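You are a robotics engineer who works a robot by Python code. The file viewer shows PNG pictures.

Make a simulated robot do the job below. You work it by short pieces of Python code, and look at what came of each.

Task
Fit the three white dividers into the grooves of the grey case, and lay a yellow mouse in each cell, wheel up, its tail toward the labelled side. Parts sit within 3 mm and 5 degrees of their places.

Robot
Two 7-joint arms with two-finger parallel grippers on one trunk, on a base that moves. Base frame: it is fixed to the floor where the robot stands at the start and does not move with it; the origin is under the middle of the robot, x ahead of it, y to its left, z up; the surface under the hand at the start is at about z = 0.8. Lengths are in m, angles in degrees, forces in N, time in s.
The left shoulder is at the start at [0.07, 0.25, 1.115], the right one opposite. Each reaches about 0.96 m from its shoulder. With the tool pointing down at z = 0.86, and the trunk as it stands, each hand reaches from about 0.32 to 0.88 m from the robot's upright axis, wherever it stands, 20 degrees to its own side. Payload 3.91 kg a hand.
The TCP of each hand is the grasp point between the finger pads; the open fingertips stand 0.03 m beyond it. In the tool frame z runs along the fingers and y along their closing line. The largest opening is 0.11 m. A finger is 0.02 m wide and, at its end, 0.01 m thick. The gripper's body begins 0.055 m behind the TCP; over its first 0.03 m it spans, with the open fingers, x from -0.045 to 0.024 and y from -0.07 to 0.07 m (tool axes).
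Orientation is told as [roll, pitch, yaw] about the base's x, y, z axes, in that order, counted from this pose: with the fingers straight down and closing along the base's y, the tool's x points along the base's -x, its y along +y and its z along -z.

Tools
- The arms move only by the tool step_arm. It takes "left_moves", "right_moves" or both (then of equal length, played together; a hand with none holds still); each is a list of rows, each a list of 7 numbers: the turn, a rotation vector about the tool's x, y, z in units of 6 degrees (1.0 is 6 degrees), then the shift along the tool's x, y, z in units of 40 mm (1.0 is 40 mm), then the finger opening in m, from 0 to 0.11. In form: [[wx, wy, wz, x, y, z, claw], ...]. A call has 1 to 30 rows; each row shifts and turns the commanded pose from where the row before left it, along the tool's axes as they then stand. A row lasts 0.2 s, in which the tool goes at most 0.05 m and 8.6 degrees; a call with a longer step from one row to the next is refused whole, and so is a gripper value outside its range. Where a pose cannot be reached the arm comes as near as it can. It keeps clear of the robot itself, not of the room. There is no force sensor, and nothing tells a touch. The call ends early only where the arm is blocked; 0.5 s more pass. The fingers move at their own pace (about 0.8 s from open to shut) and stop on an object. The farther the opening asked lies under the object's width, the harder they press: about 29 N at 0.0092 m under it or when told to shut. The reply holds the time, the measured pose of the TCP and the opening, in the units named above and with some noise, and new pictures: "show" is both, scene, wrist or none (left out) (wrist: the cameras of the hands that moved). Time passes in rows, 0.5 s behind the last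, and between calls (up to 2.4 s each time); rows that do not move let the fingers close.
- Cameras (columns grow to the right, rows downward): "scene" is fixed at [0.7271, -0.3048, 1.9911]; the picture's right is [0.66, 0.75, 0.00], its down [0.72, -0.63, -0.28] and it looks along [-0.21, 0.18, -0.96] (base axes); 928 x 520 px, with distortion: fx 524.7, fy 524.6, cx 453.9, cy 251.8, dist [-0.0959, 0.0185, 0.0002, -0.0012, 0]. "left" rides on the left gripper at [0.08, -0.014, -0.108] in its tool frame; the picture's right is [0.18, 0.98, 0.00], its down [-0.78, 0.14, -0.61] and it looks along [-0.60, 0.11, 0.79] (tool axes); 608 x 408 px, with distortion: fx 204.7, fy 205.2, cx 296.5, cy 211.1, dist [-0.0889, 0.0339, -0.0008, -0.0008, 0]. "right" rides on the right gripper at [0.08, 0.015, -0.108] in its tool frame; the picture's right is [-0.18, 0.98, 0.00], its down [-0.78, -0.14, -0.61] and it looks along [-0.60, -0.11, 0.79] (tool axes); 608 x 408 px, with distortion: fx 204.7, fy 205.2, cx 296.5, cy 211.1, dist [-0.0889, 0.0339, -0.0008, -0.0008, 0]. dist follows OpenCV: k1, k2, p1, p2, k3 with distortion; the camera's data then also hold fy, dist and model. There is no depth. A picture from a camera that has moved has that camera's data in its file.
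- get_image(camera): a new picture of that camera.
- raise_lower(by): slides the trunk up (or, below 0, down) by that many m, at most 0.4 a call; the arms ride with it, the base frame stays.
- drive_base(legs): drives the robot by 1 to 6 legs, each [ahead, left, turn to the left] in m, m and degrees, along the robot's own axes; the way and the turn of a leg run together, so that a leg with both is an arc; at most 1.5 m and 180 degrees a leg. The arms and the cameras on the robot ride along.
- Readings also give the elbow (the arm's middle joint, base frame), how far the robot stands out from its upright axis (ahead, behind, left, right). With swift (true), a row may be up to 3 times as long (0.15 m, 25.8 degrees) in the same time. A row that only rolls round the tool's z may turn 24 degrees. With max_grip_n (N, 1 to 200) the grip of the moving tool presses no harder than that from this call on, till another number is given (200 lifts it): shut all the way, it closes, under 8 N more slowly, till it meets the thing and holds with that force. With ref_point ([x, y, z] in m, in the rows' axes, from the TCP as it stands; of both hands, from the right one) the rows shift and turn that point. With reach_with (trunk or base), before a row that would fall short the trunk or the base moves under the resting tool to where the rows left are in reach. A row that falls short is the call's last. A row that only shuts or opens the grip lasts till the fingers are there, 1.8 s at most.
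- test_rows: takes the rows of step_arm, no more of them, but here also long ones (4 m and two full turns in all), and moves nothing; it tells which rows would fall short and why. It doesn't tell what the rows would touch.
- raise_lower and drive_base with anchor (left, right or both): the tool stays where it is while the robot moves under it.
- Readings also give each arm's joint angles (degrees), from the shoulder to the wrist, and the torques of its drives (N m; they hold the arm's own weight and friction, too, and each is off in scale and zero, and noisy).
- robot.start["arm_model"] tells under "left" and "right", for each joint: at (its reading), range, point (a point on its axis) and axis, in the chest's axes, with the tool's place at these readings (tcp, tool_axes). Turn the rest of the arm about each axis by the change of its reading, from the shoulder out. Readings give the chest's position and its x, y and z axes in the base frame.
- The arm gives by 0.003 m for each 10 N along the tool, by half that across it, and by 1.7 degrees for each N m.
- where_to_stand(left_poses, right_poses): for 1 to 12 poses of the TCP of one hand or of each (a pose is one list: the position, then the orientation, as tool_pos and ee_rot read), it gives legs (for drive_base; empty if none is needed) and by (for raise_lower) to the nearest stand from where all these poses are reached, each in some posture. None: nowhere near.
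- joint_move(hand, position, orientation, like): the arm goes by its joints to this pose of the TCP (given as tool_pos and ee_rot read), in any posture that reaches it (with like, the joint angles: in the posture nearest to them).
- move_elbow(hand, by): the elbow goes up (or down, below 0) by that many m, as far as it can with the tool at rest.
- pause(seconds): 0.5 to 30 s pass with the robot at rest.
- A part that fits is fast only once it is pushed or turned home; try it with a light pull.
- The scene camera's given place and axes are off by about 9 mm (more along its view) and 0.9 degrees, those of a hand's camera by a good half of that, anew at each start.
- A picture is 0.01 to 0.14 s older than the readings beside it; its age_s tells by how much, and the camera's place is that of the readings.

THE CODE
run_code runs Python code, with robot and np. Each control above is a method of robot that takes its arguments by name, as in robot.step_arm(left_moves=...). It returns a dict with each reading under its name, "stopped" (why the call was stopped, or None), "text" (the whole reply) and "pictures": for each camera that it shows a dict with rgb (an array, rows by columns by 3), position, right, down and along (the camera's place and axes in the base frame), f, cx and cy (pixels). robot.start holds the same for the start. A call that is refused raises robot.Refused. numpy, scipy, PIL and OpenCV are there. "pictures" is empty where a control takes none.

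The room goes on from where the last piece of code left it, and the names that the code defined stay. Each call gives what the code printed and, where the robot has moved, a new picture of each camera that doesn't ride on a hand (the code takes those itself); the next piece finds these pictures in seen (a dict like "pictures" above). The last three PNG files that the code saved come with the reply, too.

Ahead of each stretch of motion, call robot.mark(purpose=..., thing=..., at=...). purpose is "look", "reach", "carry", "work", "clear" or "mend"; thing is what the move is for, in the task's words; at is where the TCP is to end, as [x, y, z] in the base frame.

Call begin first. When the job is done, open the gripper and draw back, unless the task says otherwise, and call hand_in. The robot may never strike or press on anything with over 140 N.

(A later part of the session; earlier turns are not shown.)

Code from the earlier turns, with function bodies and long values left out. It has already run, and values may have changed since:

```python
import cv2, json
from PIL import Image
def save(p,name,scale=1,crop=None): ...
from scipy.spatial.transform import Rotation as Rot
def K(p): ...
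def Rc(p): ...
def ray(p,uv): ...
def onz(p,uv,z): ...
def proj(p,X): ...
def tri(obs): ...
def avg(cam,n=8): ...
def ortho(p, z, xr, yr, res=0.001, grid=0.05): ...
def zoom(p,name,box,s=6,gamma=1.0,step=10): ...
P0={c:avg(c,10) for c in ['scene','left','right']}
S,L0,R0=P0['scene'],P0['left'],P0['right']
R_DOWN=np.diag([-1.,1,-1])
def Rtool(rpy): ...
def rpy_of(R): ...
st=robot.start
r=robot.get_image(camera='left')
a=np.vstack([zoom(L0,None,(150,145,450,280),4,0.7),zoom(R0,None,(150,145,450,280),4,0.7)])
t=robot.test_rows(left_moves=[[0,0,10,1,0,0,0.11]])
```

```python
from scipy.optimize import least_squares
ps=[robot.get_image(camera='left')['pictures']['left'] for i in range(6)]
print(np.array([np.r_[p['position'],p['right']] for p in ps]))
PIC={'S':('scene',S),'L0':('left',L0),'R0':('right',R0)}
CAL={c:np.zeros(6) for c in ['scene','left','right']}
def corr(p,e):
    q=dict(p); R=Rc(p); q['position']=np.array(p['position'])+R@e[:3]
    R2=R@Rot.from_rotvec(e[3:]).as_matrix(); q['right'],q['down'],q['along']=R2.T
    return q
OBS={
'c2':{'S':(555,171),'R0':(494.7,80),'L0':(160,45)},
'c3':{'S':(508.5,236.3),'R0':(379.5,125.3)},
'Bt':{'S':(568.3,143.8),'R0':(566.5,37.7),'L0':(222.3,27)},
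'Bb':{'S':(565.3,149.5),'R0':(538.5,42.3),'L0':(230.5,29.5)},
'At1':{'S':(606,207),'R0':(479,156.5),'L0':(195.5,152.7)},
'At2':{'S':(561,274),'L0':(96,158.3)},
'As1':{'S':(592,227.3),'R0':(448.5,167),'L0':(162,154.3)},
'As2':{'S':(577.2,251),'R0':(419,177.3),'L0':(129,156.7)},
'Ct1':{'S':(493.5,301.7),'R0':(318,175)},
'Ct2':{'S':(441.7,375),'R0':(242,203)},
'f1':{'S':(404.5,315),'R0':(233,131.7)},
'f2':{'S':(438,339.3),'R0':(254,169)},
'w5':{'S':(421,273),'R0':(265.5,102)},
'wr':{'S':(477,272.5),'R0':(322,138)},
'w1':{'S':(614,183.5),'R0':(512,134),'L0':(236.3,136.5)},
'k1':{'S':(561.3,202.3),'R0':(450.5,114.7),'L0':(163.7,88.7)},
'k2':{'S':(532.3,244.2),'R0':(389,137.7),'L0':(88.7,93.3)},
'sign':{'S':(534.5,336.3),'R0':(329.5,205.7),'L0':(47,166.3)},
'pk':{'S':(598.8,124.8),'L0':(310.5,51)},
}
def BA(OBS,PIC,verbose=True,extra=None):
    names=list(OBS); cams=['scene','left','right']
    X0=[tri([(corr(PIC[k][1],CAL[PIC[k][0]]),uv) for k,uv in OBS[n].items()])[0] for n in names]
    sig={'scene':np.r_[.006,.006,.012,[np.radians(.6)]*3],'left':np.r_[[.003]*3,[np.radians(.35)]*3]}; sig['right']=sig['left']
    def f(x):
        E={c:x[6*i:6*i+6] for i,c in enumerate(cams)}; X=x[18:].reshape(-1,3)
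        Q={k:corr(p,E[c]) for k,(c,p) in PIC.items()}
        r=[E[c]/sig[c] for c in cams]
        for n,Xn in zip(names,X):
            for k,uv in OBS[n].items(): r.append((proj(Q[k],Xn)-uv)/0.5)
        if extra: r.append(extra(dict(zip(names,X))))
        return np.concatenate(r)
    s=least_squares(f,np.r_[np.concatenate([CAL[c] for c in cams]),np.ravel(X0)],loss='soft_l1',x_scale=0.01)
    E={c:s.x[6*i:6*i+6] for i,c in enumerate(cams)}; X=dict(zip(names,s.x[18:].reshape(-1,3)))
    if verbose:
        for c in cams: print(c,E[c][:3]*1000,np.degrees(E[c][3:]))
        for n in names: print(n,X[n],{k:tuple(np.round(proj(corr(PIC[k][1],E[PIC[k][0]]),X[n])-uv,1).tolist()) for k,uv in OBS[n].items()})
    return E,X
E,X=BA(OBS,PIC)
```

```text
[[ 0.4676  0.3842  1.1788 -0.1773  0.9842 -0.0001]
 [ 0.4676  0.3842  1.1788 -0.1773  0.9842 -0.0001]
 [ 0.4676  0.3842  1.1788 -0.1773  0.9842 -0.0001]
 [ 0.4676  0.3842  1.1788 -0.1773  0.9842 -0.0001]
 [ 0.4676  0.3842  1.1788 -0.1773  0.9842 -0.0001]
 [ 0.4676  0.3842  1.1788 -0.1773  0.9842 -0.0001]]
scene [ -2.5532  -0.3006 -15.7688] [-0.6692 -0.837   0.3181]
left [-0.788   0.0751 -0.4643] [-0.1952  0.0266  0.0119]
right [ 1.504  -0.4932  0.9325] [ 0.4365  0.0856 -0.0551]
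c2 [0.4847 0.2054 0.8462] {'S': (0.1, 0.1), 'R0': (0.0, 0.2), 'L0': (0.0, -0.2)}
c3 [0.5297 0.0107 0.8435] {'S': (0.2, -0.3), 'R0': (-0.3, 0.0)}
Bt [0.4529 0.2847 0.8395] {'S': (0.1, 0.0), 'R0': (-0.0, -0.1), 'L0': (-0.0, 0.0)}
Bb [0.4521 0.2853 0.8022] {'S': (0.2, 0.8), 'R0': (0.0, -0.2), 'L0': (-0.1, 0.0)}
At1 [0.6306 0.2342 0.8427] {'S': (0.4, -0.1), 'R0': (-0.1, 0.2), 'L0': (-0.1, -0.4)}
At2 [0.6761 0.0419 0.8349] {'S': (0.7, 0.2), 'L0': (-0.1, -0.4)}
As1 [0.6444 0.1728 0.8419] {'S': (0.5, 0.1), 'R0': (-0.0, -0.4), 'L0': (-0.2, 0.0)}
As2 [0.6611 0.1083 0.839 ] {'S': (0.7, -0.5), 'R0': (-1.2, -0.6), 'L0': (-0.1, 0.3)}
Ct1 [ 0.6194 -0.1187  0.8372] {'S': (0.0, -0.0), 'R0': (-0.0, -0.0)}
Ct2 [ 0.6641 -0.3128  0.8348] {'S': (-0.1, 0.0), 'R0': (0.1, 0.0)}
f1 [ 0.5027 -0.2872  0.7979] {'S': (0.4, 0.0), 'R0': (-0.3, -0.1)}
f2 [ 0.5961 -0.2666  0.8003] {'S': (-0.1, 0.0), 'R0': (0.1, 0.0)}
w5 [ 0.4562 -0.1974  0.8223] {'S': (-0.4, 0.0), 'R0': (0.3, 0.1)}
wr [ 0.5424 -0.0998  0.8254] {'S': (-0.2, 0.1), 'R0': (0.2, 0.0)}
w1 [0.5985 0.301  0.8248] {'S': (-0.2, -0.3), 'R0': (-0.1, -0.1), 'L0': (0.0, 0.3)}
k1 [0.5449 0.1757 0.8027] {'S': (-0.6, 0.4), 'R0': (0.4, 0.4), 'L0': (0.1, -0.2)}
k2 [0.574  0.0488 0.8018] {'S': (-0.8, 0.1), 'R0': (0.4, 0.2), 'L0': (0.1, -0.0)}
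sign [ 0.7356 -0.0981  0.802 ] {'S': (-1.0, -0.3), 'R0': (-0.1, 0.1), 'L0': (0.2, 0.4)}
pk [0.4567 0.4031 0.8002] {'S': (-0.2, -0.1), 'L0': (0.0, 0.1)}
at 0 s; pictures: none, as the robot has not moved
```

```python
CAL.update(E)
Sc,Lc,Rc0=corr(S,CAL['scene']),corr(L0,CAL['left']),corr(R0,CAL['right'])
c1=onz(Sc,(484.5,126),0.845);c2=onz(Sc,(555,171),0.845);c3=onz(Sc,(508.5,236.3),0.845)
print(c1,c2,c3,np.linalg.norm(c2-c1),np.linalg.norm(c3-c2),np.degrees(np.arctan2(*(c2-c1)[1::-1])),np.degrees(np.arctan2(*(c2-c3)[1::-1])))
print('centre',(c1+c3)/2)
b1=onz(Sc,(525.5,83.3),0.839);b2=onz(Sc,(568.3,143.8),0.839);print('B',b1,b2,np.linalg.norm(b2-b1),np.degrees(np.arctan2(*(b2-b1)[1::-1])))
def mice(p,z=0.815):
    hsv=cv2.cvtColor(p['rgb'],cv2.COLOR_RGB2HSV)
    m=((hsv[...,0]>18)&(hsv[...,0]<38)&(hsv[...,1]>70)&(hsv[...,2]>70)).astype(np.uint8)
    m=cv2.morphologyEx(m,cv2.MORPH_CLOSE,np.ones((3,3),np.uint8))
    m=cv2.morphologyEx(m,cv2.MORPH_OPEN,cv2.getStructuringElement(cv2.MORPH_ELLIPSE,(11,11)))
    cs,_=cv2.findContours(m,cv2.RETR_EXTERNAL,cv2.CHAIN_APPROX_NONE)
    for c in cs:
        if cv2.contourArea(c)<150: continue
        Pn=onz(p,c[:,0,:].astype(float),z)[:,:2]
        M=cv2.moments((Pn*1000).astype(np.float32)); cx,cy=M['m10']/M['m00'],M['m01']/M['m00']
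        a=0.5*np.arctan2(2*M['mu11'],M['mu20']-M['mu02']); d=np.array([np.cos(a),np.sin(a)]); n=np.array([-d[1],d[0]])
        print(c[:,0].mean(0).round(),'%.1f %.1f ang %.1f L %.1f W %.1f'%(cx,cy,np.degrees(a),np.ptp(Pn@d)*1000,np.ptp(Pn@n)*1000))
mice(Sc);print();mice(Rc0);print();mice(Lc)
save(np.hstack([ortho(p,0.845,(0.25,0.72),(-0.05,0.38),0.0008) for p in (Sc,Rc0,Lc)]),'o.png')
```

```text
[0.2818 0.1606 0.845 ] [0.4842 0.206  0.845 ] [0.5301 0.0095 0.845 ] 0.2074200018431587 0.20176035436754824 12.63938982771716 103.16024817038081
centre [0.406 0.085 0.845]
B [0.2581 0.3251 0.839 ] [0.4527 0.2849 0.839 ] 0.19863722416307972 -11.675219809613797
[292. 412.] 506.4 -614.8 ang -84.5 L 79.1 W 59.3
[598. 325.] 815.4 26.5 ang -54.6 L 88.9 W 57.0
[408. 277.] 441.3 -226.4 ang 44.4 L 83.1 W 57.1
[633. 247.] 741.7 221.1 ang 51.3 L 87.5 W 53.6
[455. 236.] 439.4 -76.0 ang 78.2 L 53.2 W 40.8
[604. 179.] 573.9 294.6 ang 9.9 L 88.3 W 57.7

[373. 225.] 817.7 20.5 ang -84.9 L 68.9 W 69.9
[451. 192.] 737.8 219.1 ang 51.0 L 90.8 W 53.6
[102. 162.] 504.4 -611.9 ang -85.6 L 93.3 W 54.7
[512. 118.] 570.2 295.2 ang 10.1 L 89.8 W 64.0
[254.  96.] 440.9 -222.1 ang 61.8 L 87.4 W 54.1
[327.  60.] 414.3 -75.1 ang -0.5 L 90.3 W 54.5

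[123. 207.] 809.7 33.6 ang -52.0 L 92.5 W 55.5
[235. 118.] 570.1 295.4 ang 16.5 L 89.2 W 56.6
at 0 s; pictures: o.png
```

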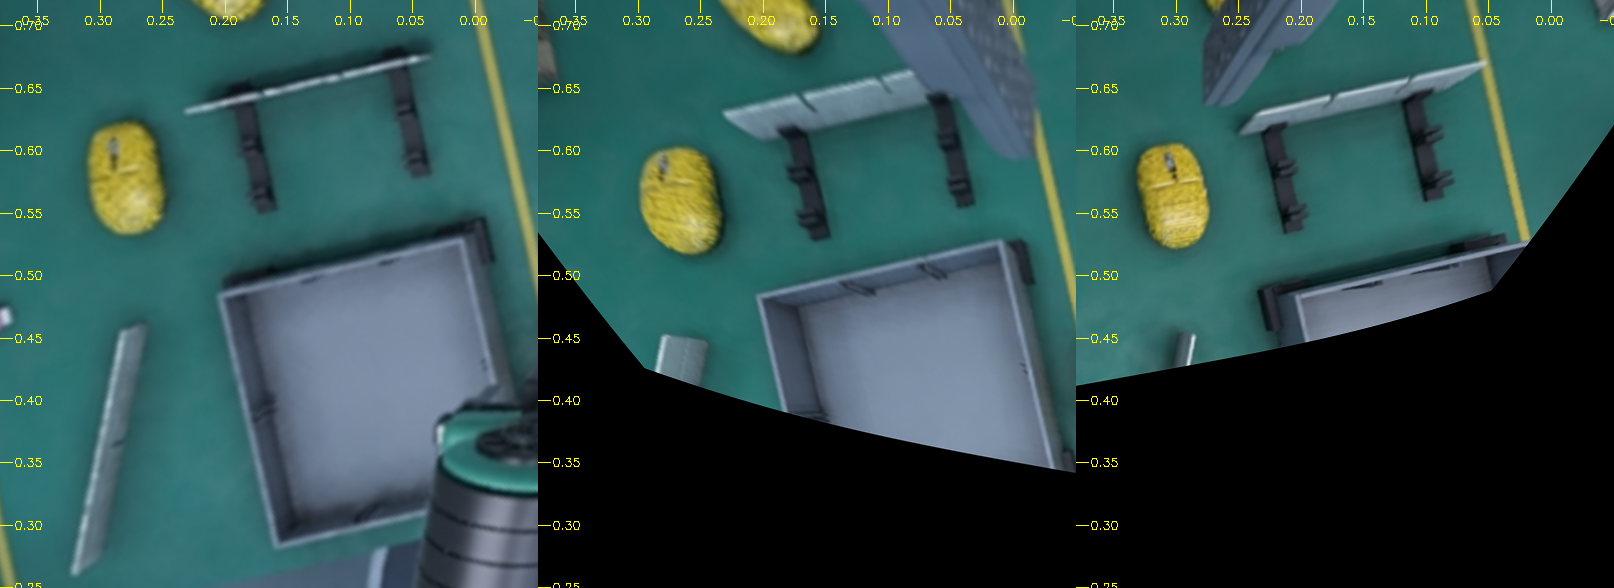

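```python
from scipy.spatial.transform import Slerp
MOUNT_T={'left':np.array([.08,-.0145,-.108]),'right':np.array([.08,.0145,-.108])}
def _mr(s):
    r=np.array([s*0.1775,0.9841,0]); a=np.array([-0.6047,s*0.1091,0.789]); r/=np.linalg.norm(r); a-=r*(a@r); a/=np.linalg.norm(a)
    return np.array([r,np.cross(a,r),a]).T
MOUNT_R={'left':_mr(1),'right':_mr(-1)}
def tool_of(h,p):
    R=Rc(p)@MOUNT_R[h].T; return np.array(p['position'])-R@MOUNT_T[h],R
CMD={}
for h,p in (('left',L0),('right',R0)):
    t,R=tool_of(h,p); print(h,t,rpy_of(R)); CMD[h]=[t,Rtool([0,0,0]),0.11]
def yawR(y,pitch=0,roll=0): return Rot.from_euler('z',y,degrees=True).as_matrix()@Rtool([roll,pitch,0])
def path(h,wps,v=0.04,w=7.5,n=None,blend=0.03,start=None):
    """wps: list of (pos,R,grip). Smooth corner-blended path, eased; returns list of poses"""
    p0,Ra,g0=start or CMD[h]
    Ps=[p0]+[np.array(x[0],float) for x in wps]; Rs=[Ra]+[x[1] for x in wps]; Gs=[g0]+[x[2] for x in wps]
    cost=[max(np.linalg.norm(Ps[i+1]-Ps[i])/v,np.degrees(Rot.from_matrix(Rs[i].T@Rs[i+1]).magnitude())/w,1e-3) for i in range(len(wps))]
    cs=np.r_[0,np.cumsum(cost)]; T=cs[-1]
    if n is None: n=max(2,int(np.ceil(T+1.5)))
    # trapezoid speed profile
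    sp=np.minimum(1,np.minimum(np.arange(n)+1,n-np.arange(n))/2.5); s=np.cumsum(sp)/sp.sum()*T
    s[-1]=T
    sl=Slerp(cs,Rot.from_matrix(np.array(Rs))); Ps=np.array(Ps); out=[]
    for si in s:
        hw=min(blend/v,si,T-si)
        ss=np.clip(si+np.linspace(-hw,hw,9),0,T)
        pos=np.array([np.interp(ss,cs,Ps[:,k]).mean() for k in range(3)])
        out.append((pos,sl([min(si,T)])[0].as_matrix(),float(np.interp(si,cs,Gs))))
    return out
def rows_of(h,poses,start=None):
    p,R,g=start or CMD[h]; rows=[]
    for q,Q,gg in poses:
        rows.append([float(x) for x in np.r_[np.degrees(Rot.from_matrix(R.T@Q).as_rotvec())/6,R.T@(q-p)/0.04,np.clip(gg,0,0.11)]]); p,R=q,Q
    return rows
LOG=[]; LAST={}
def run(left=None,right=None,**kw):
    n=max(len(left or []),len(right or [])); a={}
    PP={}
    for h,ps in (('left',left),('right',right)):
        if ps: PP[h]=list(ps)+[ps[-1]]*(n-len(ps)); a[h+'_moves']=rows_of(h,PP[h])
    r=robot.step_arm(show='wrist',**a,**kw)
    LAST.update(r)
    for h in PP:
        CMD[h]=list(PP[h][-1]); p=r['pictures'][h]; t,R=tool_of(h,p)
        LOG.append((h,r[h+'_tool_pos'],r[h+'_ee_rot'],t,R,CMD[h][0].copy()))
        print(h,'t=%.1f'%r['time'],'cmd',CMD[h][0],rpy_of(CMD[h][1]).round(2),'| cam-err mm',((t-CMD[h][0])*1000).round(1),'rpy',rpy_of(R).round(2),'| read',((np.array(r[h+'_tool_pos'])-CMD[h][0])*1000).round(1),r[h+'_ee_rot'],'grip',r[h+'_gripper_width'])
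        print('   q',r[h+'_joint angles'],'tq',r[h+'_joint torques'])
    if r['stopped']: print('STOPPED',r['stopped'],r['text'])
    return r
def test(h,wps):
    ps=[]; st_=CMD[h]
    return robot.test_rows(**{h+'_moves':rows_of(h,wps)})['text']
W=lambda x,y,z,yaw,g=0.05,pitch=0:(np.array([x,y,z],float),yawR(yaw,pitch),g)
print(test('left',[W(.60,.25,.98,-50),W(.651,.148,.92,-77),W(.651,.148,.85,-77),W(.651,.148,.93,-77),W(.404,.095,.93,-77),W(.404,.095,.85,-77),W(.404,.095,.92,-77),W(.335,.309,.92,-12),W(.335,.309,.85,-12),W(.335,.309,.92,-12),W(.379,.112,.92,13),W(.379,.112,.85,13)]))
print(test('right',[W(.637,-.196,.98,-77),W(.637,-.196,.85,-77),W(.637,-.196,.92,-77),W(.394,.049,.92,13),W(.394,.049,.85,13)]))
```

```text
left [0.5476 0.3987 1.0708] [-0.0104  0.026  -0.0116]
right [ 0.4799 -0.1443  1.1414] [-0.0456 -0.0348 -0.0134]
left hand would fall short: row 8, 9, 10, 11 (row 8: joint 4 at its end (1 is at the shoulder); short by 0.037 m and 10.0 degrees; another posture of the arm reaches the last pose; with reach_with the robot looks for a place from which the rows are in reach)
every row is in reach
at 0 s; pictures: scene
```

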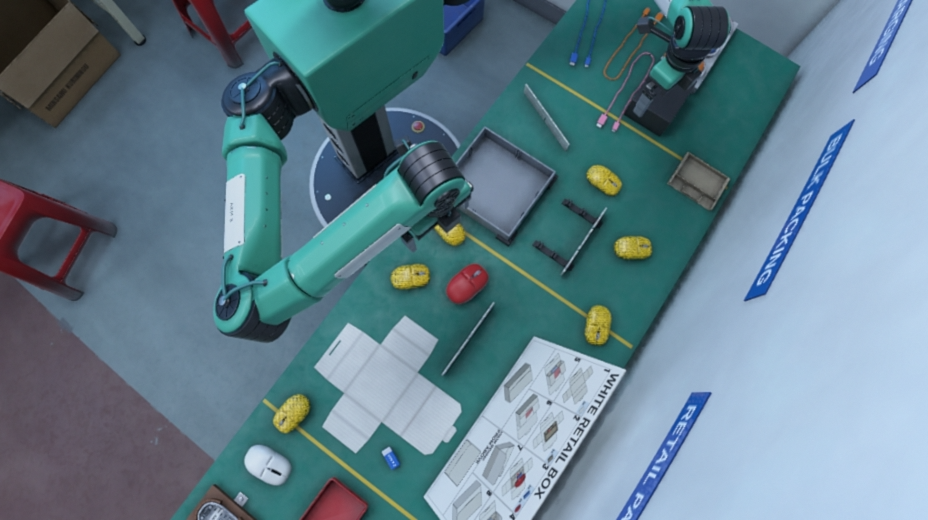

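```python
pre=[W(.651,.148,.92,-77),W(.404,.095,.92,-77)]
print('a',test('left',pre+[W(.335,.309,.89,-12),W(.335,.309,.85,-12),W(.335,.309,.905,-12),W(.379,.112,.905,13),W(.379,.112,.85,13)]))
print('b',test('left',pre+[W(.377,.300,.90,-12),W(.377,.300,.85,-12),W(.377,.300,.905,-12),W(.42,.121,.905,13),W(.42,.121,.85,13)]))
print('c',test('left',pre+[W(.377,.300,.90,-192),W(.377,.300,.85,-192),W(.377,.300,.905,-192),W(.42,.121,.905,-167),W(.42,.121,.85,-167)]))
print('d',test('right',[W(.394,.049,.92,13),W(.335,.309,.92,-12),W(.335,.309,.85,-12),W(.335,.309,.92,-12),W(.379,.112,.92,13),W(.379,.112,.85,13)]))
print('M3',test('left',[W(.815,.027,.90,-54),W(.815,.027,.84,-54)]))
print('M3 r',test('right',[W(.815,.027,.90,-54),W(.815,.027,.84,-54)]))
pp=lambda x,y,z,yaw:[x,y,z,0,0,yaw]
lp=[pp(.651,.148,.85,-77),pp(.404,.095,.92,-77),pp(.335,.309,.92,-12),pp(.335,.309,.85,-12),pp(.379,.112,.92,13),pp(.74,.22,.84,51)]
rp=[pp(.637,-.196,.85,-77),pp(.394,.049,.92,13),pp(.505,-.613,.84,-85),pp(.414,-.075,.84,-180)]
print(robot.where_to_stand(left_poses=lp,right_poses=rp)['text'])
print(robot.where_to_stand(left_poses=lp+[pp(.815,.027,.84,-54)],right_poses=rp)['text'])
```

```text
a left hand would fall short: row 3, 5, 6 (row 3: joint 4 at its end (1 is at the shoulder); short by 0.02 m and 5.0 degrees; another posture of the arm reaches the last pose; with reach_with the robot looks for a place from which the rows are in reach)
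b every row is in reach
c every row is in reach
d right hand would fall short: row 2, 3, 4 (row 2: joint 2 at its end (1 is at the shoulder); short by 0.021 m and 2.0 degrees; another posture of the arm reaches the last pose; with reach_with the robot looks for a place from which the rows are in reach)
M3 left hand would fall short: row 1, 2 (row 1: joint 4 at its end (1 is at the shoulder); short by 0.009 m and 1.0 degrees; no clear posture reaches the last pose from here; it does with the base 0.1 m ahead and 0.0 to the left; it does with the tool turned by [-5.0, -30.0, 0.0] degrees about the base axes; with reach_with the robot looks for a place from which the rows are in reach)
M3 r right hand would fall short: row 1, 2 (row 1: the arm is stretched; short by 0.027 m and 3.0 degrees; no clear posture reaches the last pose from here; it does with the base 0.1 m ahead and 0.0 to the left; it does with the tool turned by [18.0, -24.0, 0.0] degrees about the base axes; with reach_with the robot looks for a place from which the rows are in reach)
legs: [[0.0, -0.075, 0.0]]
by: 0.0
legs: [[0.3, -0.075, 0.0]]
by: 0.3
at 0 s; pictures: scene
```

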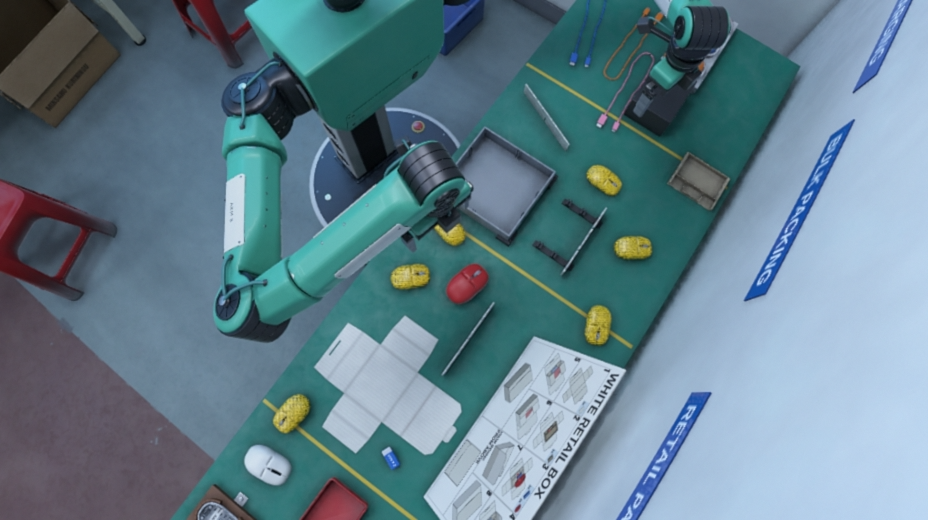

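```python
robot.mark(purpose='reach',thing='white divider with two slots (in the rack)',at=[0.651,0.148,0.851])
r=run(left=path('left',[W(.615,.225,.965,-52,0.07)]),right=path('right',[W(.61,-.19,1.0,-60,0.07)]))
L1=avg('left');R1=avg('right');S1=avg('scene')
PIC['L1']=('left',L1);PIC['R1']=('right',R1);PIC['S1']=('scene',S1)
save(L1,'l.png',2);save(R1,'r.png',2)
```

```text
left t=3.5 cmd [0.615 0.225 0.965] [  0.   0. -52.] | cam-err mm [-0.5 -0.1  1.9] rpy [  0.05   0.17 -52.02] | read [-1.7  0.4  3.4] [0.0, 0.2, -52.2] grip 0.0703
   q [85.2, 42.5, -76.6, 96.6, 87.4, -100.6, 1.3] tq [19.64, 0.97, 14.34, 2.18, -0.24, 0.0, 0.17]
right t=3.5 cmd [ 0.61 -0.19  1.  ] [  0.   0. -60.] | cam-err mm [-1.9 -0.8  1. ] rpy [ -0.25  -0.35 -60.2 ] | read [-1.4 -0.6  3.8] [-0.1, -0.2, -60.0] grip 0.07
   q [98.8, 39.6, -90.4, 96.6, -83.0, 94.5, -62.7] tq [20.86, -0.4, 9.86, -0.26, -0.36, -0.01, -0.27]
at 3 s; pictures: scene, l.png, r.png
```

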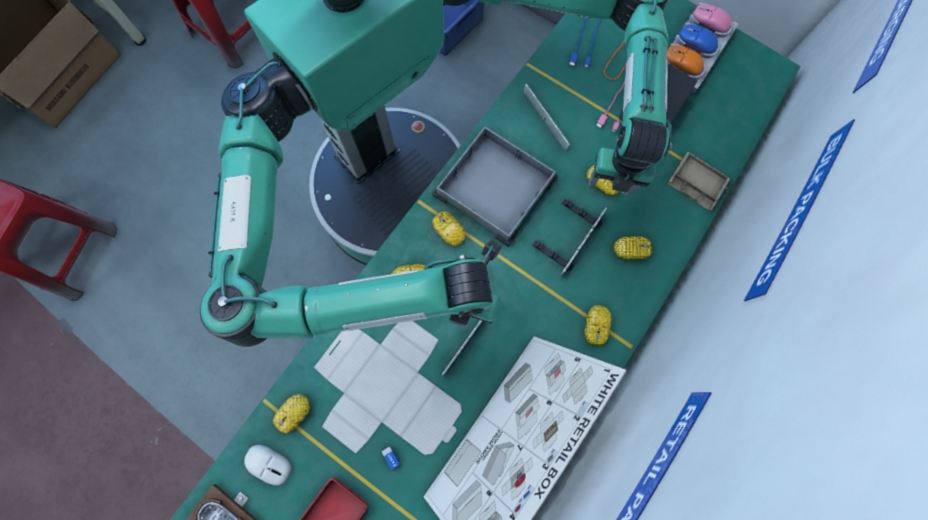

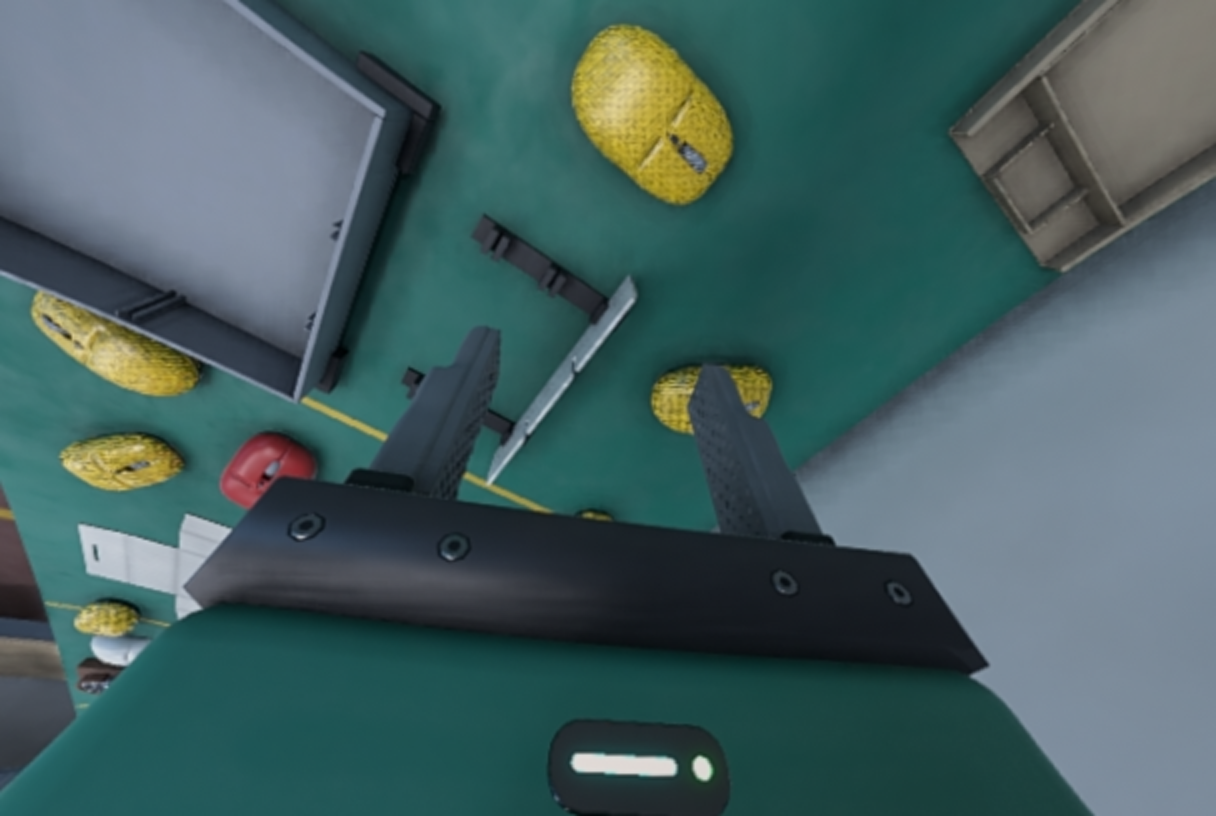

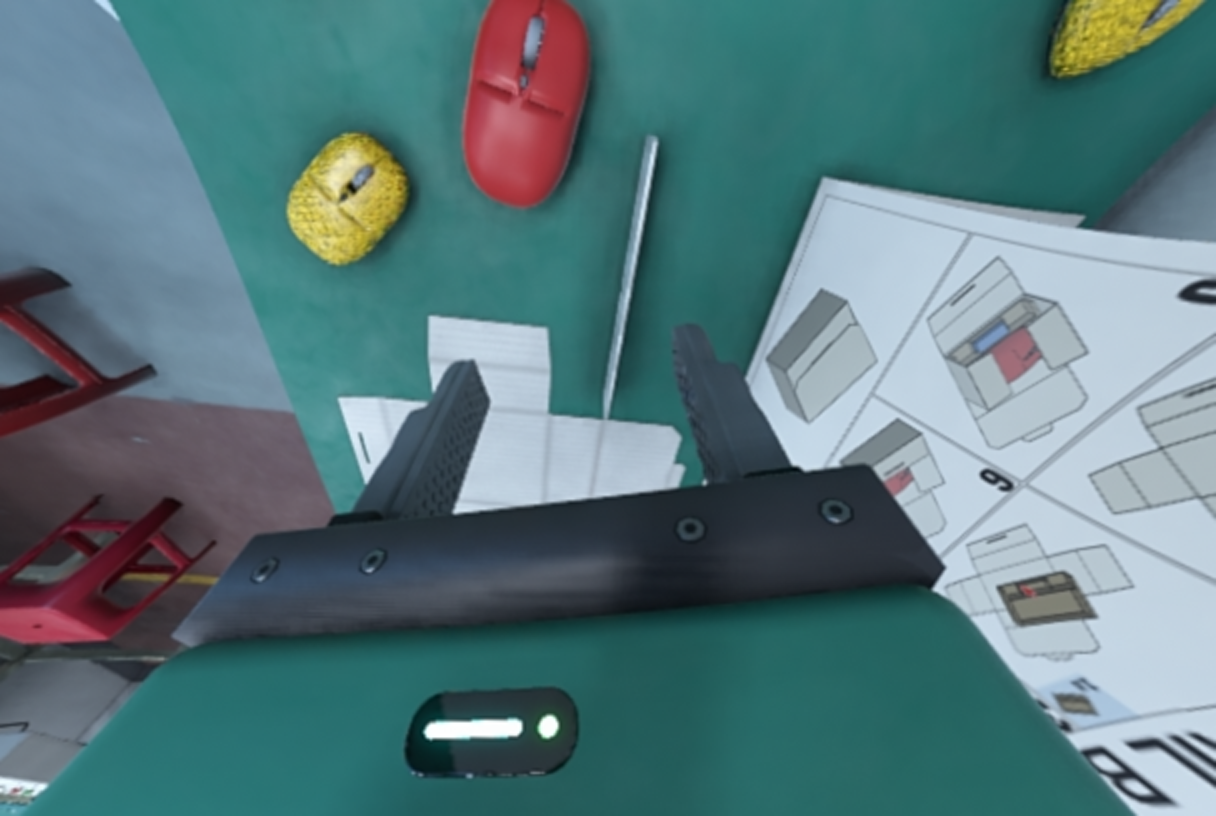

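```python
print(r['pictures']['left']['position'],L1['position'],r['pictures']['left']['along'],L1['along'])
print(r['pictures']['right']['position'],R1['position'])
print(r['text'])
zoom(L1,'z1.png',(30,10,240,215),6,0.7)
zoom(L1,'z2.png',(190,50,380,250),6,0.7)
zoom(R1,'z3.png',(150,0,440,220),5,0.9)
```

```text
[0.554  0.2787 1.0751] [0.554  0.2787 1.0751] [ 0.4572 -0.4071 -0.7907] [ 0.4572 -0.4071 -0.7907]
[ 0.581  -0.1134  1.1084] [ 0.581  -0.1134  1.1084]
time: 3.5
left_tool_pos: [0.6133, 0.2254, 0.9684]
left_ee_rot: [0.0, 0.2, -52.2]
left_gripper_width: 0.0703
left_joint angles: [85.2, 42.5, -76.6, 96.6, 87.4, -100.6, 1.3]
left_joint torques: [19.64, 0.97, 14.34, 2.18, -0.24, 0.0, 0.17]
left_elbow: [0.3775, 0.507, 1.0944]
right_tool_pos: [0.6086, -0.1906, 1.0038]
right_ee_rot: [-0.1, -0.2, -60.0]
right_gripper_width: 0.07
right_joint angles: [98.8, 39.6, -90.4, 96.6, -83.0, 94.5, -62.7]
right_joint torques: [20.86, -0.4, 9.86, -0.26, -0.36, -0.01, -0.27]
right_elbow: [0.3875, -0.4911, 1.1647]
left joints allow a turn about the tool's z of: [170.0, -170.0]
right joints allow a turn about the tool's z of: [240.0, -100.0]
trunk travel left (down, up): [-0.55, 0.39]
robot x, y, heading: [0.0003, 0.0015, 0.0]
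stands out: [0.673, 0.29, 0.586, 0.561]
chest position: [0.0054, -0.0001, 1.1145]
chest axes: [[1.0, 0.0, -0.004], [0.0, 1.0, -0.0002], [0.004, 0.0002, 1.0]]
at 3 s; pictures: z1.png, z2.png, z3.png
```

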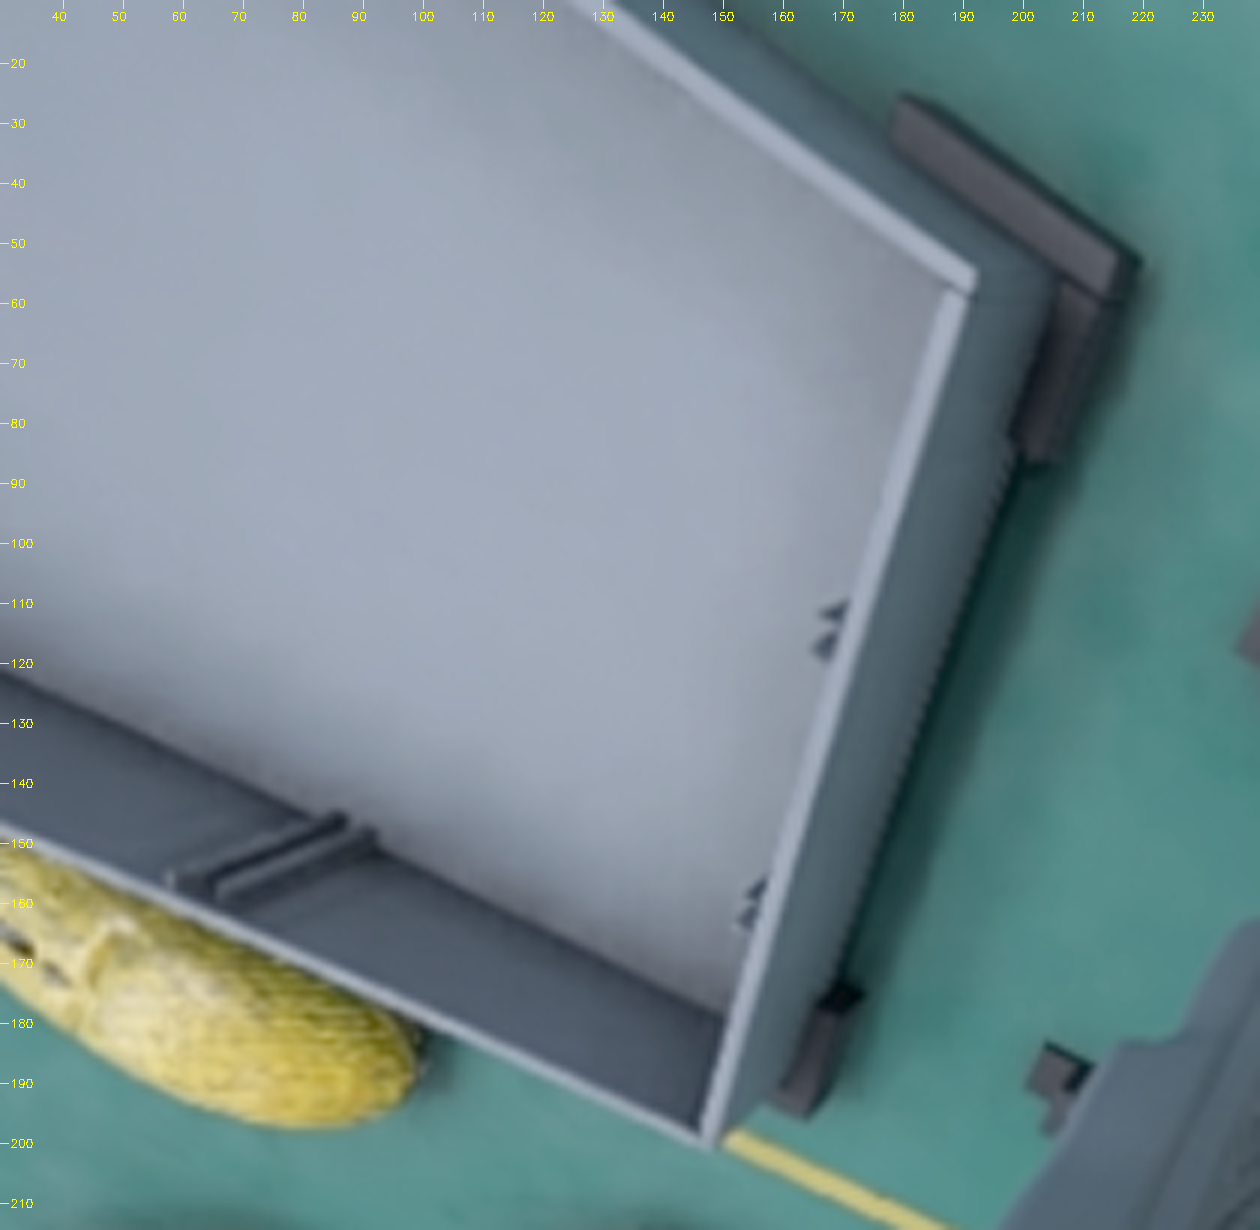

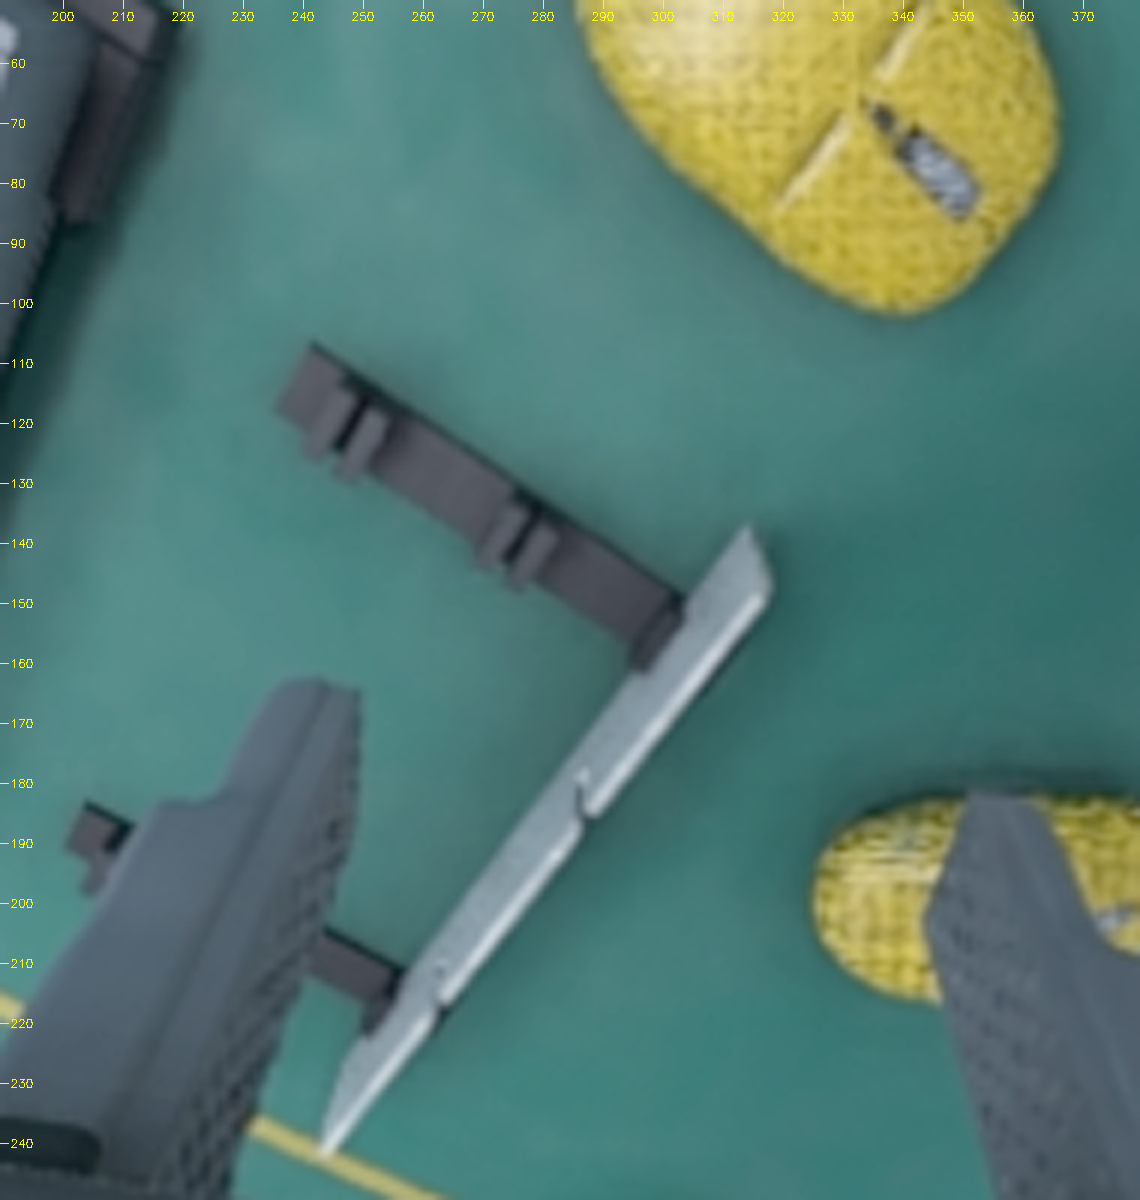

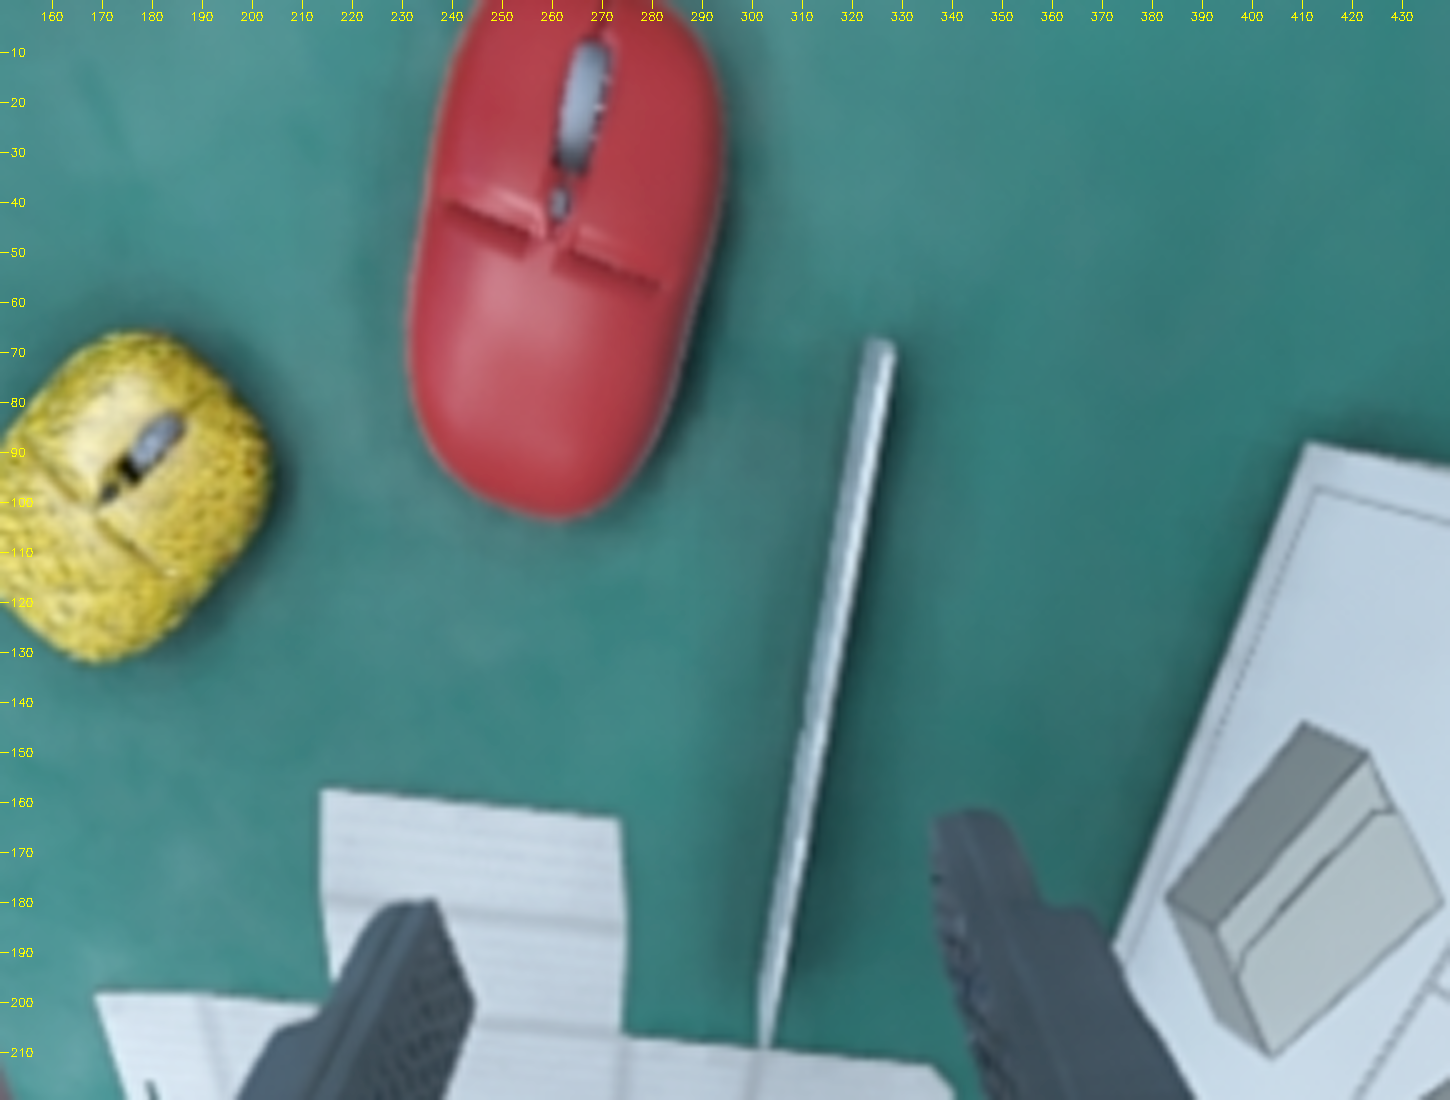

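```python
def add(k,**d):
    for n,uv in d.items(): OBS.setdefault(n,{})[k]=uv
add('L1',c2=(192.3,54.3),c3=(148.3,201.8),At1=(317,147.8),At2=(243.6,242),As1=(287.3,185.8),As2=(262.5,217.7),w1=(345.5,78.5),k1=(235.2,117.7),k2=(200.3,191),kb=(219.8,53),k3=(241.5,106.7))
add('L0',kb=(184.5,53),k3=(173.7,88))
add('R0',k3=(459,112.3))
add('R1',Ct1=(327.3,70),Ct2=(302.6,209.5),f1=(213.8,157.3),f2=(273.5,163.3),sign=(411,88),w5=(181,88),wr=(266,21))
def BA(OBS,PIC,verbose=True,extra=None,ps=(0.0007,0.1)):
    names=[n for n in OBS if len(OBS[n])>1]; cams=['scene','left','right']
    used=[k for k in PIC if any(k in OBS[n] for n in names)]
    hp=[k for k in used if PIC[k][0]!='scene']
    X0=[tri([(corr(PIC[k][1],CAL[PIC[k][0]]),uv) for k,uv in OBS[n].items()])[0] for n in names]
    sig={'scene':np.r_[.006,.006,.012,[np.radians(.6)]*3],'left':np.r_[[.003]*3,[np.radians(.35)]*3]}; sig['right']=sig['left']
    sp=np.r_[[ps[0]]*3,[np.radians(ps[1])]*3]; m=18+6*len(hp)
    idx={k:[i for i,n in enumerate(names) if k in OBS[n]] for k in used}; UV={k:np.array([OBS[names[i]][k] for i in idx[k]]) for k in used}
    def un(x):
        E={c:x[6*i:6*i+6] for i,c in enumerate(cams)}; D={k:x[18+6*i:24+6*i] for i,k in enumerate(hp)}
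        return E,D,x[m:].reshape(-1,3),{k:corr(PIC[k][1],E[PIC[k][0]]+D.get(k,0)) for k in used}
    def f(x):
        E,D,X,Q=un(x)
        r=[E[c]/sig[c] for c in cams]+[D[k]/sp for k in hp]
        for k in used: r.append(((proj(Q[k],X[idx[k]])-UV[k])/0.5).ravel())
        if extra: r.append(extra(dict(zip(names,X)),E))
        return np.concatenate(r)
    s=least_squares(f,np.r_[np.concatenate([CAL[c] for c in cams]),np.zeros(6*len(hp)),np.ravel(X0)],loss='soft_l1',x_scale=0.01)
    E,D,X,Q=un(s.x); X=dict(zip(names,X))
    if verbose:
        for c in cams: print(c,E[c][:3]*1000,np.degrees(E[c][3:]))
        for k in hp: print(k,(D[k][:3]*1000).round(2),np.degrees(D[k][3:]).round(2))
        for n in names: print(n,X[n],{k:tuple(np.round(proj(Q[k],X[n])-uv,1).tolist()) for k,uv in OBS[n].items()})
    return E,X,Q
def ex(X,E):
    return np.array([X['c2'][2]-X['c3'][2],X['At1'][2]-X['At2'][2],X['As1'][2]-X['At1'][2],X['As2'][2]-X['At1'][2],X['Ct1'][2]-X['Ct2'][2],X['Ct1'][2]-X['Bt'][2],X['k1'][2]-X['k2'][2],X['f1'][2]-X['f2'][2],X['f1'][2]-X['Bb'][2]-0.0005])/0.0007
E,X,Q=BA(OBS,PIC,extra=ex); CAL.update(E)
d=X['At1']-X['At2'];print(np.linalg.norm(d),np.degrees(np.arctan2(d[1],d[0])),(X['At1']+X['At2'])/2,(X['As1']+X['As2'])/2)
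for h,pts in (('left',[(221.5,161.5),(377,186.5),(249.3,164.5),(351.3,181)]),('right',[(211,183.5),(365,159),(236.7,179.5),(336.5,163)])):
    p=dict(L1); p['position']=MOUNT_T[h]; p['right'],p['down'],p['along']=MOUNT_R[h].T; p=corr(p,CAL[h])
    print(h,onz(p,pts,0.03))
```

```text
scene [-2.0368 -0.9138 -4.6522] [-0.7386 -0.5793  0.3084]
left [-1.4226  2.656   2.495 ] [-0.3811 -0.3843 -0.1899]
right [6.496  3.2053 2.1439] [ 0.1041 -0.0102 -0.1538]
L0 [ 0.27  0.21 -0.07] [-0.04  0.02 -0.06]
R0 [ 0.1  -0.2   0.36] [ 0.04 -0.01 -0.  ]
L1 [-0.36 -0.09  0.18] [ 0.02 -0.04  0.04]
R1 [ 0.05  0.35 -0.24] [-0.03  0.01 -0.01]
c2 [0.4899 0.2055 0.85  ] {'S': (0.1, -0.1), 'R0': (0.2, -0.1), 'L0': (0.4, -0.4), 'L1': (-0.1, 0.6)}
c3 [0.5348 0.0118 0.8501] {'S': (0.1, -0.3), 'R0': (-0.3, 0.3), 'L1': (-0.1, -0.2)}
Bt [0.4587 0.2837 0.8433] {'S': (0.1, 0.0), 'R0': (-0.0, -0.0), 'L0': (0.0, -0.0)}
Bb [0.4581 0.284  0.8066] {'S': (0.1, 0.8), 'R0': (0.1, -0.1), 'L0': (-0.0, -0.0)}
At1 [0.6349 0.2335 0.8462] {'S': (0.4, 0.2), 'R0': (-0.7, 0.1), 'L0': (0.3, -0.6), 'L1': (-0.0, -0.1)}
At2 [0.6792 0.0447 0.8441] {'S': (1.6, -0.7), 'L0': (-0.4, 0.2), 'L1': (-0.2, 0.1)}
As1 [0.6486 0.1729 0.8465] {'S': (0.8, 0.3), 'R0': (-0.2, -0.4), 'L0': (0.2, 0.1), 'L1': (-0.3, -0.0)}
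As2 [0.6642 0.109  0.846 ] {'S': (0.9, -0.9), 'R0': (-0.8, -0.5), 'L0': (-0.5, 0.2), 'L1': (0.2, -0.0)}
Ct1 [ 0.6234 -0.1158  0.8432] {'S': (0.0, 0.2), 'R0': (-0.1, -0.1), 'R1': (-0.0, -0.1)}
Ct2 [ 0.6667 -0.3068  0.8431] {'S': (-0.1, -0.2), 'R0': (0.3, -0.1), 'R1': (0.1, 0.4)}
f1 [ 0.5079 -0.282   0.8071] {'S': (0.1, -0.1), 'R0': (-0.4, 0.0), 'R1': (0.1, -0.1)}
f2 [ 0.6003 -0.2612  0.8071] {'S': (-0.0, 0.0), 'R0': (0.5, -0.2), 'R1': (-0.0, 0.3)}
w5 [ 0.4625 -0.1926  0.8252] {'S': (-0.1, 0.3), 'R0': (1.1, -0.1), 'R1': (-0.1, 0.2)}
wr [ 0.5476 -0.0977  0.831 ] {'S': (-0.4, 0.5), 'R0': (-0.1, 0.1), 'R1': (0.0, -0.2)}
w1 [0.6024 0.2994 0.8295] {'S': (-0.3, -0.4), 'R0': (-0.1, -0.3), 'L0': (-0.1, 0.1), 'L1': (0.3, 0.1)}
k1 [0.5499 0.1755 0.8083] {'S': (-0.6, 0.4), 'R0': (0.6, 0.5), 'L0': (0.1, -0.2), 'L1': (-0.0, 0.0)}
k2 [0.579  0.0496 0.8084] {'S': (-0.8, 0.3), 'R0': (0.3, 0.5), 'L0': (-0.1, 0.2), 'L1': (-0.1, -0.9)}
sign [ 0.738  -0.0951  0.8106] {'S': (-0.8, -0.4), 'R0': (0.0, 0.3), 'L0': (0.2, 0.3), 'R1': (-0.1, 0.1)}
pk [0.4629 0.4004 0.8052] {'S': (-0.2, -0.1), 'L0': (0.0, 0.1)}
kb [0.4966 0.2152 0.806 ] {'L1': (-0.0, 0.0), 'L0': (0.0, 0.0)}
k3 [0.547  0.1912 0.8073] {'L1': (0.0, -0.2), 'L0': (-0.2, 0.1), 'R0': (-0.1, 0.0)}
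0.19390357014427442 103.22715753314762 [0.657  0.1391 0.8451] [0.6564 0.141  0.8462]
left [[ 0.0044 -0.0591  0.03  ]
 [ 0.0049  0.0612  0.03  ]
 [ 0.0054 -0.0388  0.03  ]
 [ 0.0058  0.0393  0.03  ]]
right [[ 0.0081 -0.0602  0.03  ]
 [ 0.0077  0.0583  0.03  ]
 [ 0.0077 -0.0388  0.03  ]
 [ 0.0079  0.0376  0.03  ]]
at 3 s; pictures: none, as the robot has not moved
```

```python
robot.mark(purpose='reach',thing='white divider with two slots (in the rack)',at=[0.654,0.152,0.853])
r=run(left=path('left',[W(.654,.152,.90,-76.8,0.035)]))
L2=avg('left');PIC['L2']=('left',L2)
save(L2,'l.png',2)
zoom(L2,'z1.png',(220,0,400,260),5,0.8)
zoom(L2,'z2.png',(0,0,240,260),5,0.7)
```

```text
left t=4.8 cmd [0.654 0.152 0.9  ] [  0.    0.  -76.8] | cam-err mm [-1.8  0.4  1.4] rpy [ -0.1    0.06 -76.74] | read [-1.3  1.7  1.8] [-0.2, 0.1, -76.9] grip 0.0358
   q [81.2, 31.4, -79.8, 86.9, 82.1, -95.1, -22.3] tq [22.24, 0.01, 13.87, 2.83, -0.11, -0.07, 0.21]
at 5 s; pictures: scene, l.png, z1.png, z2.png
```

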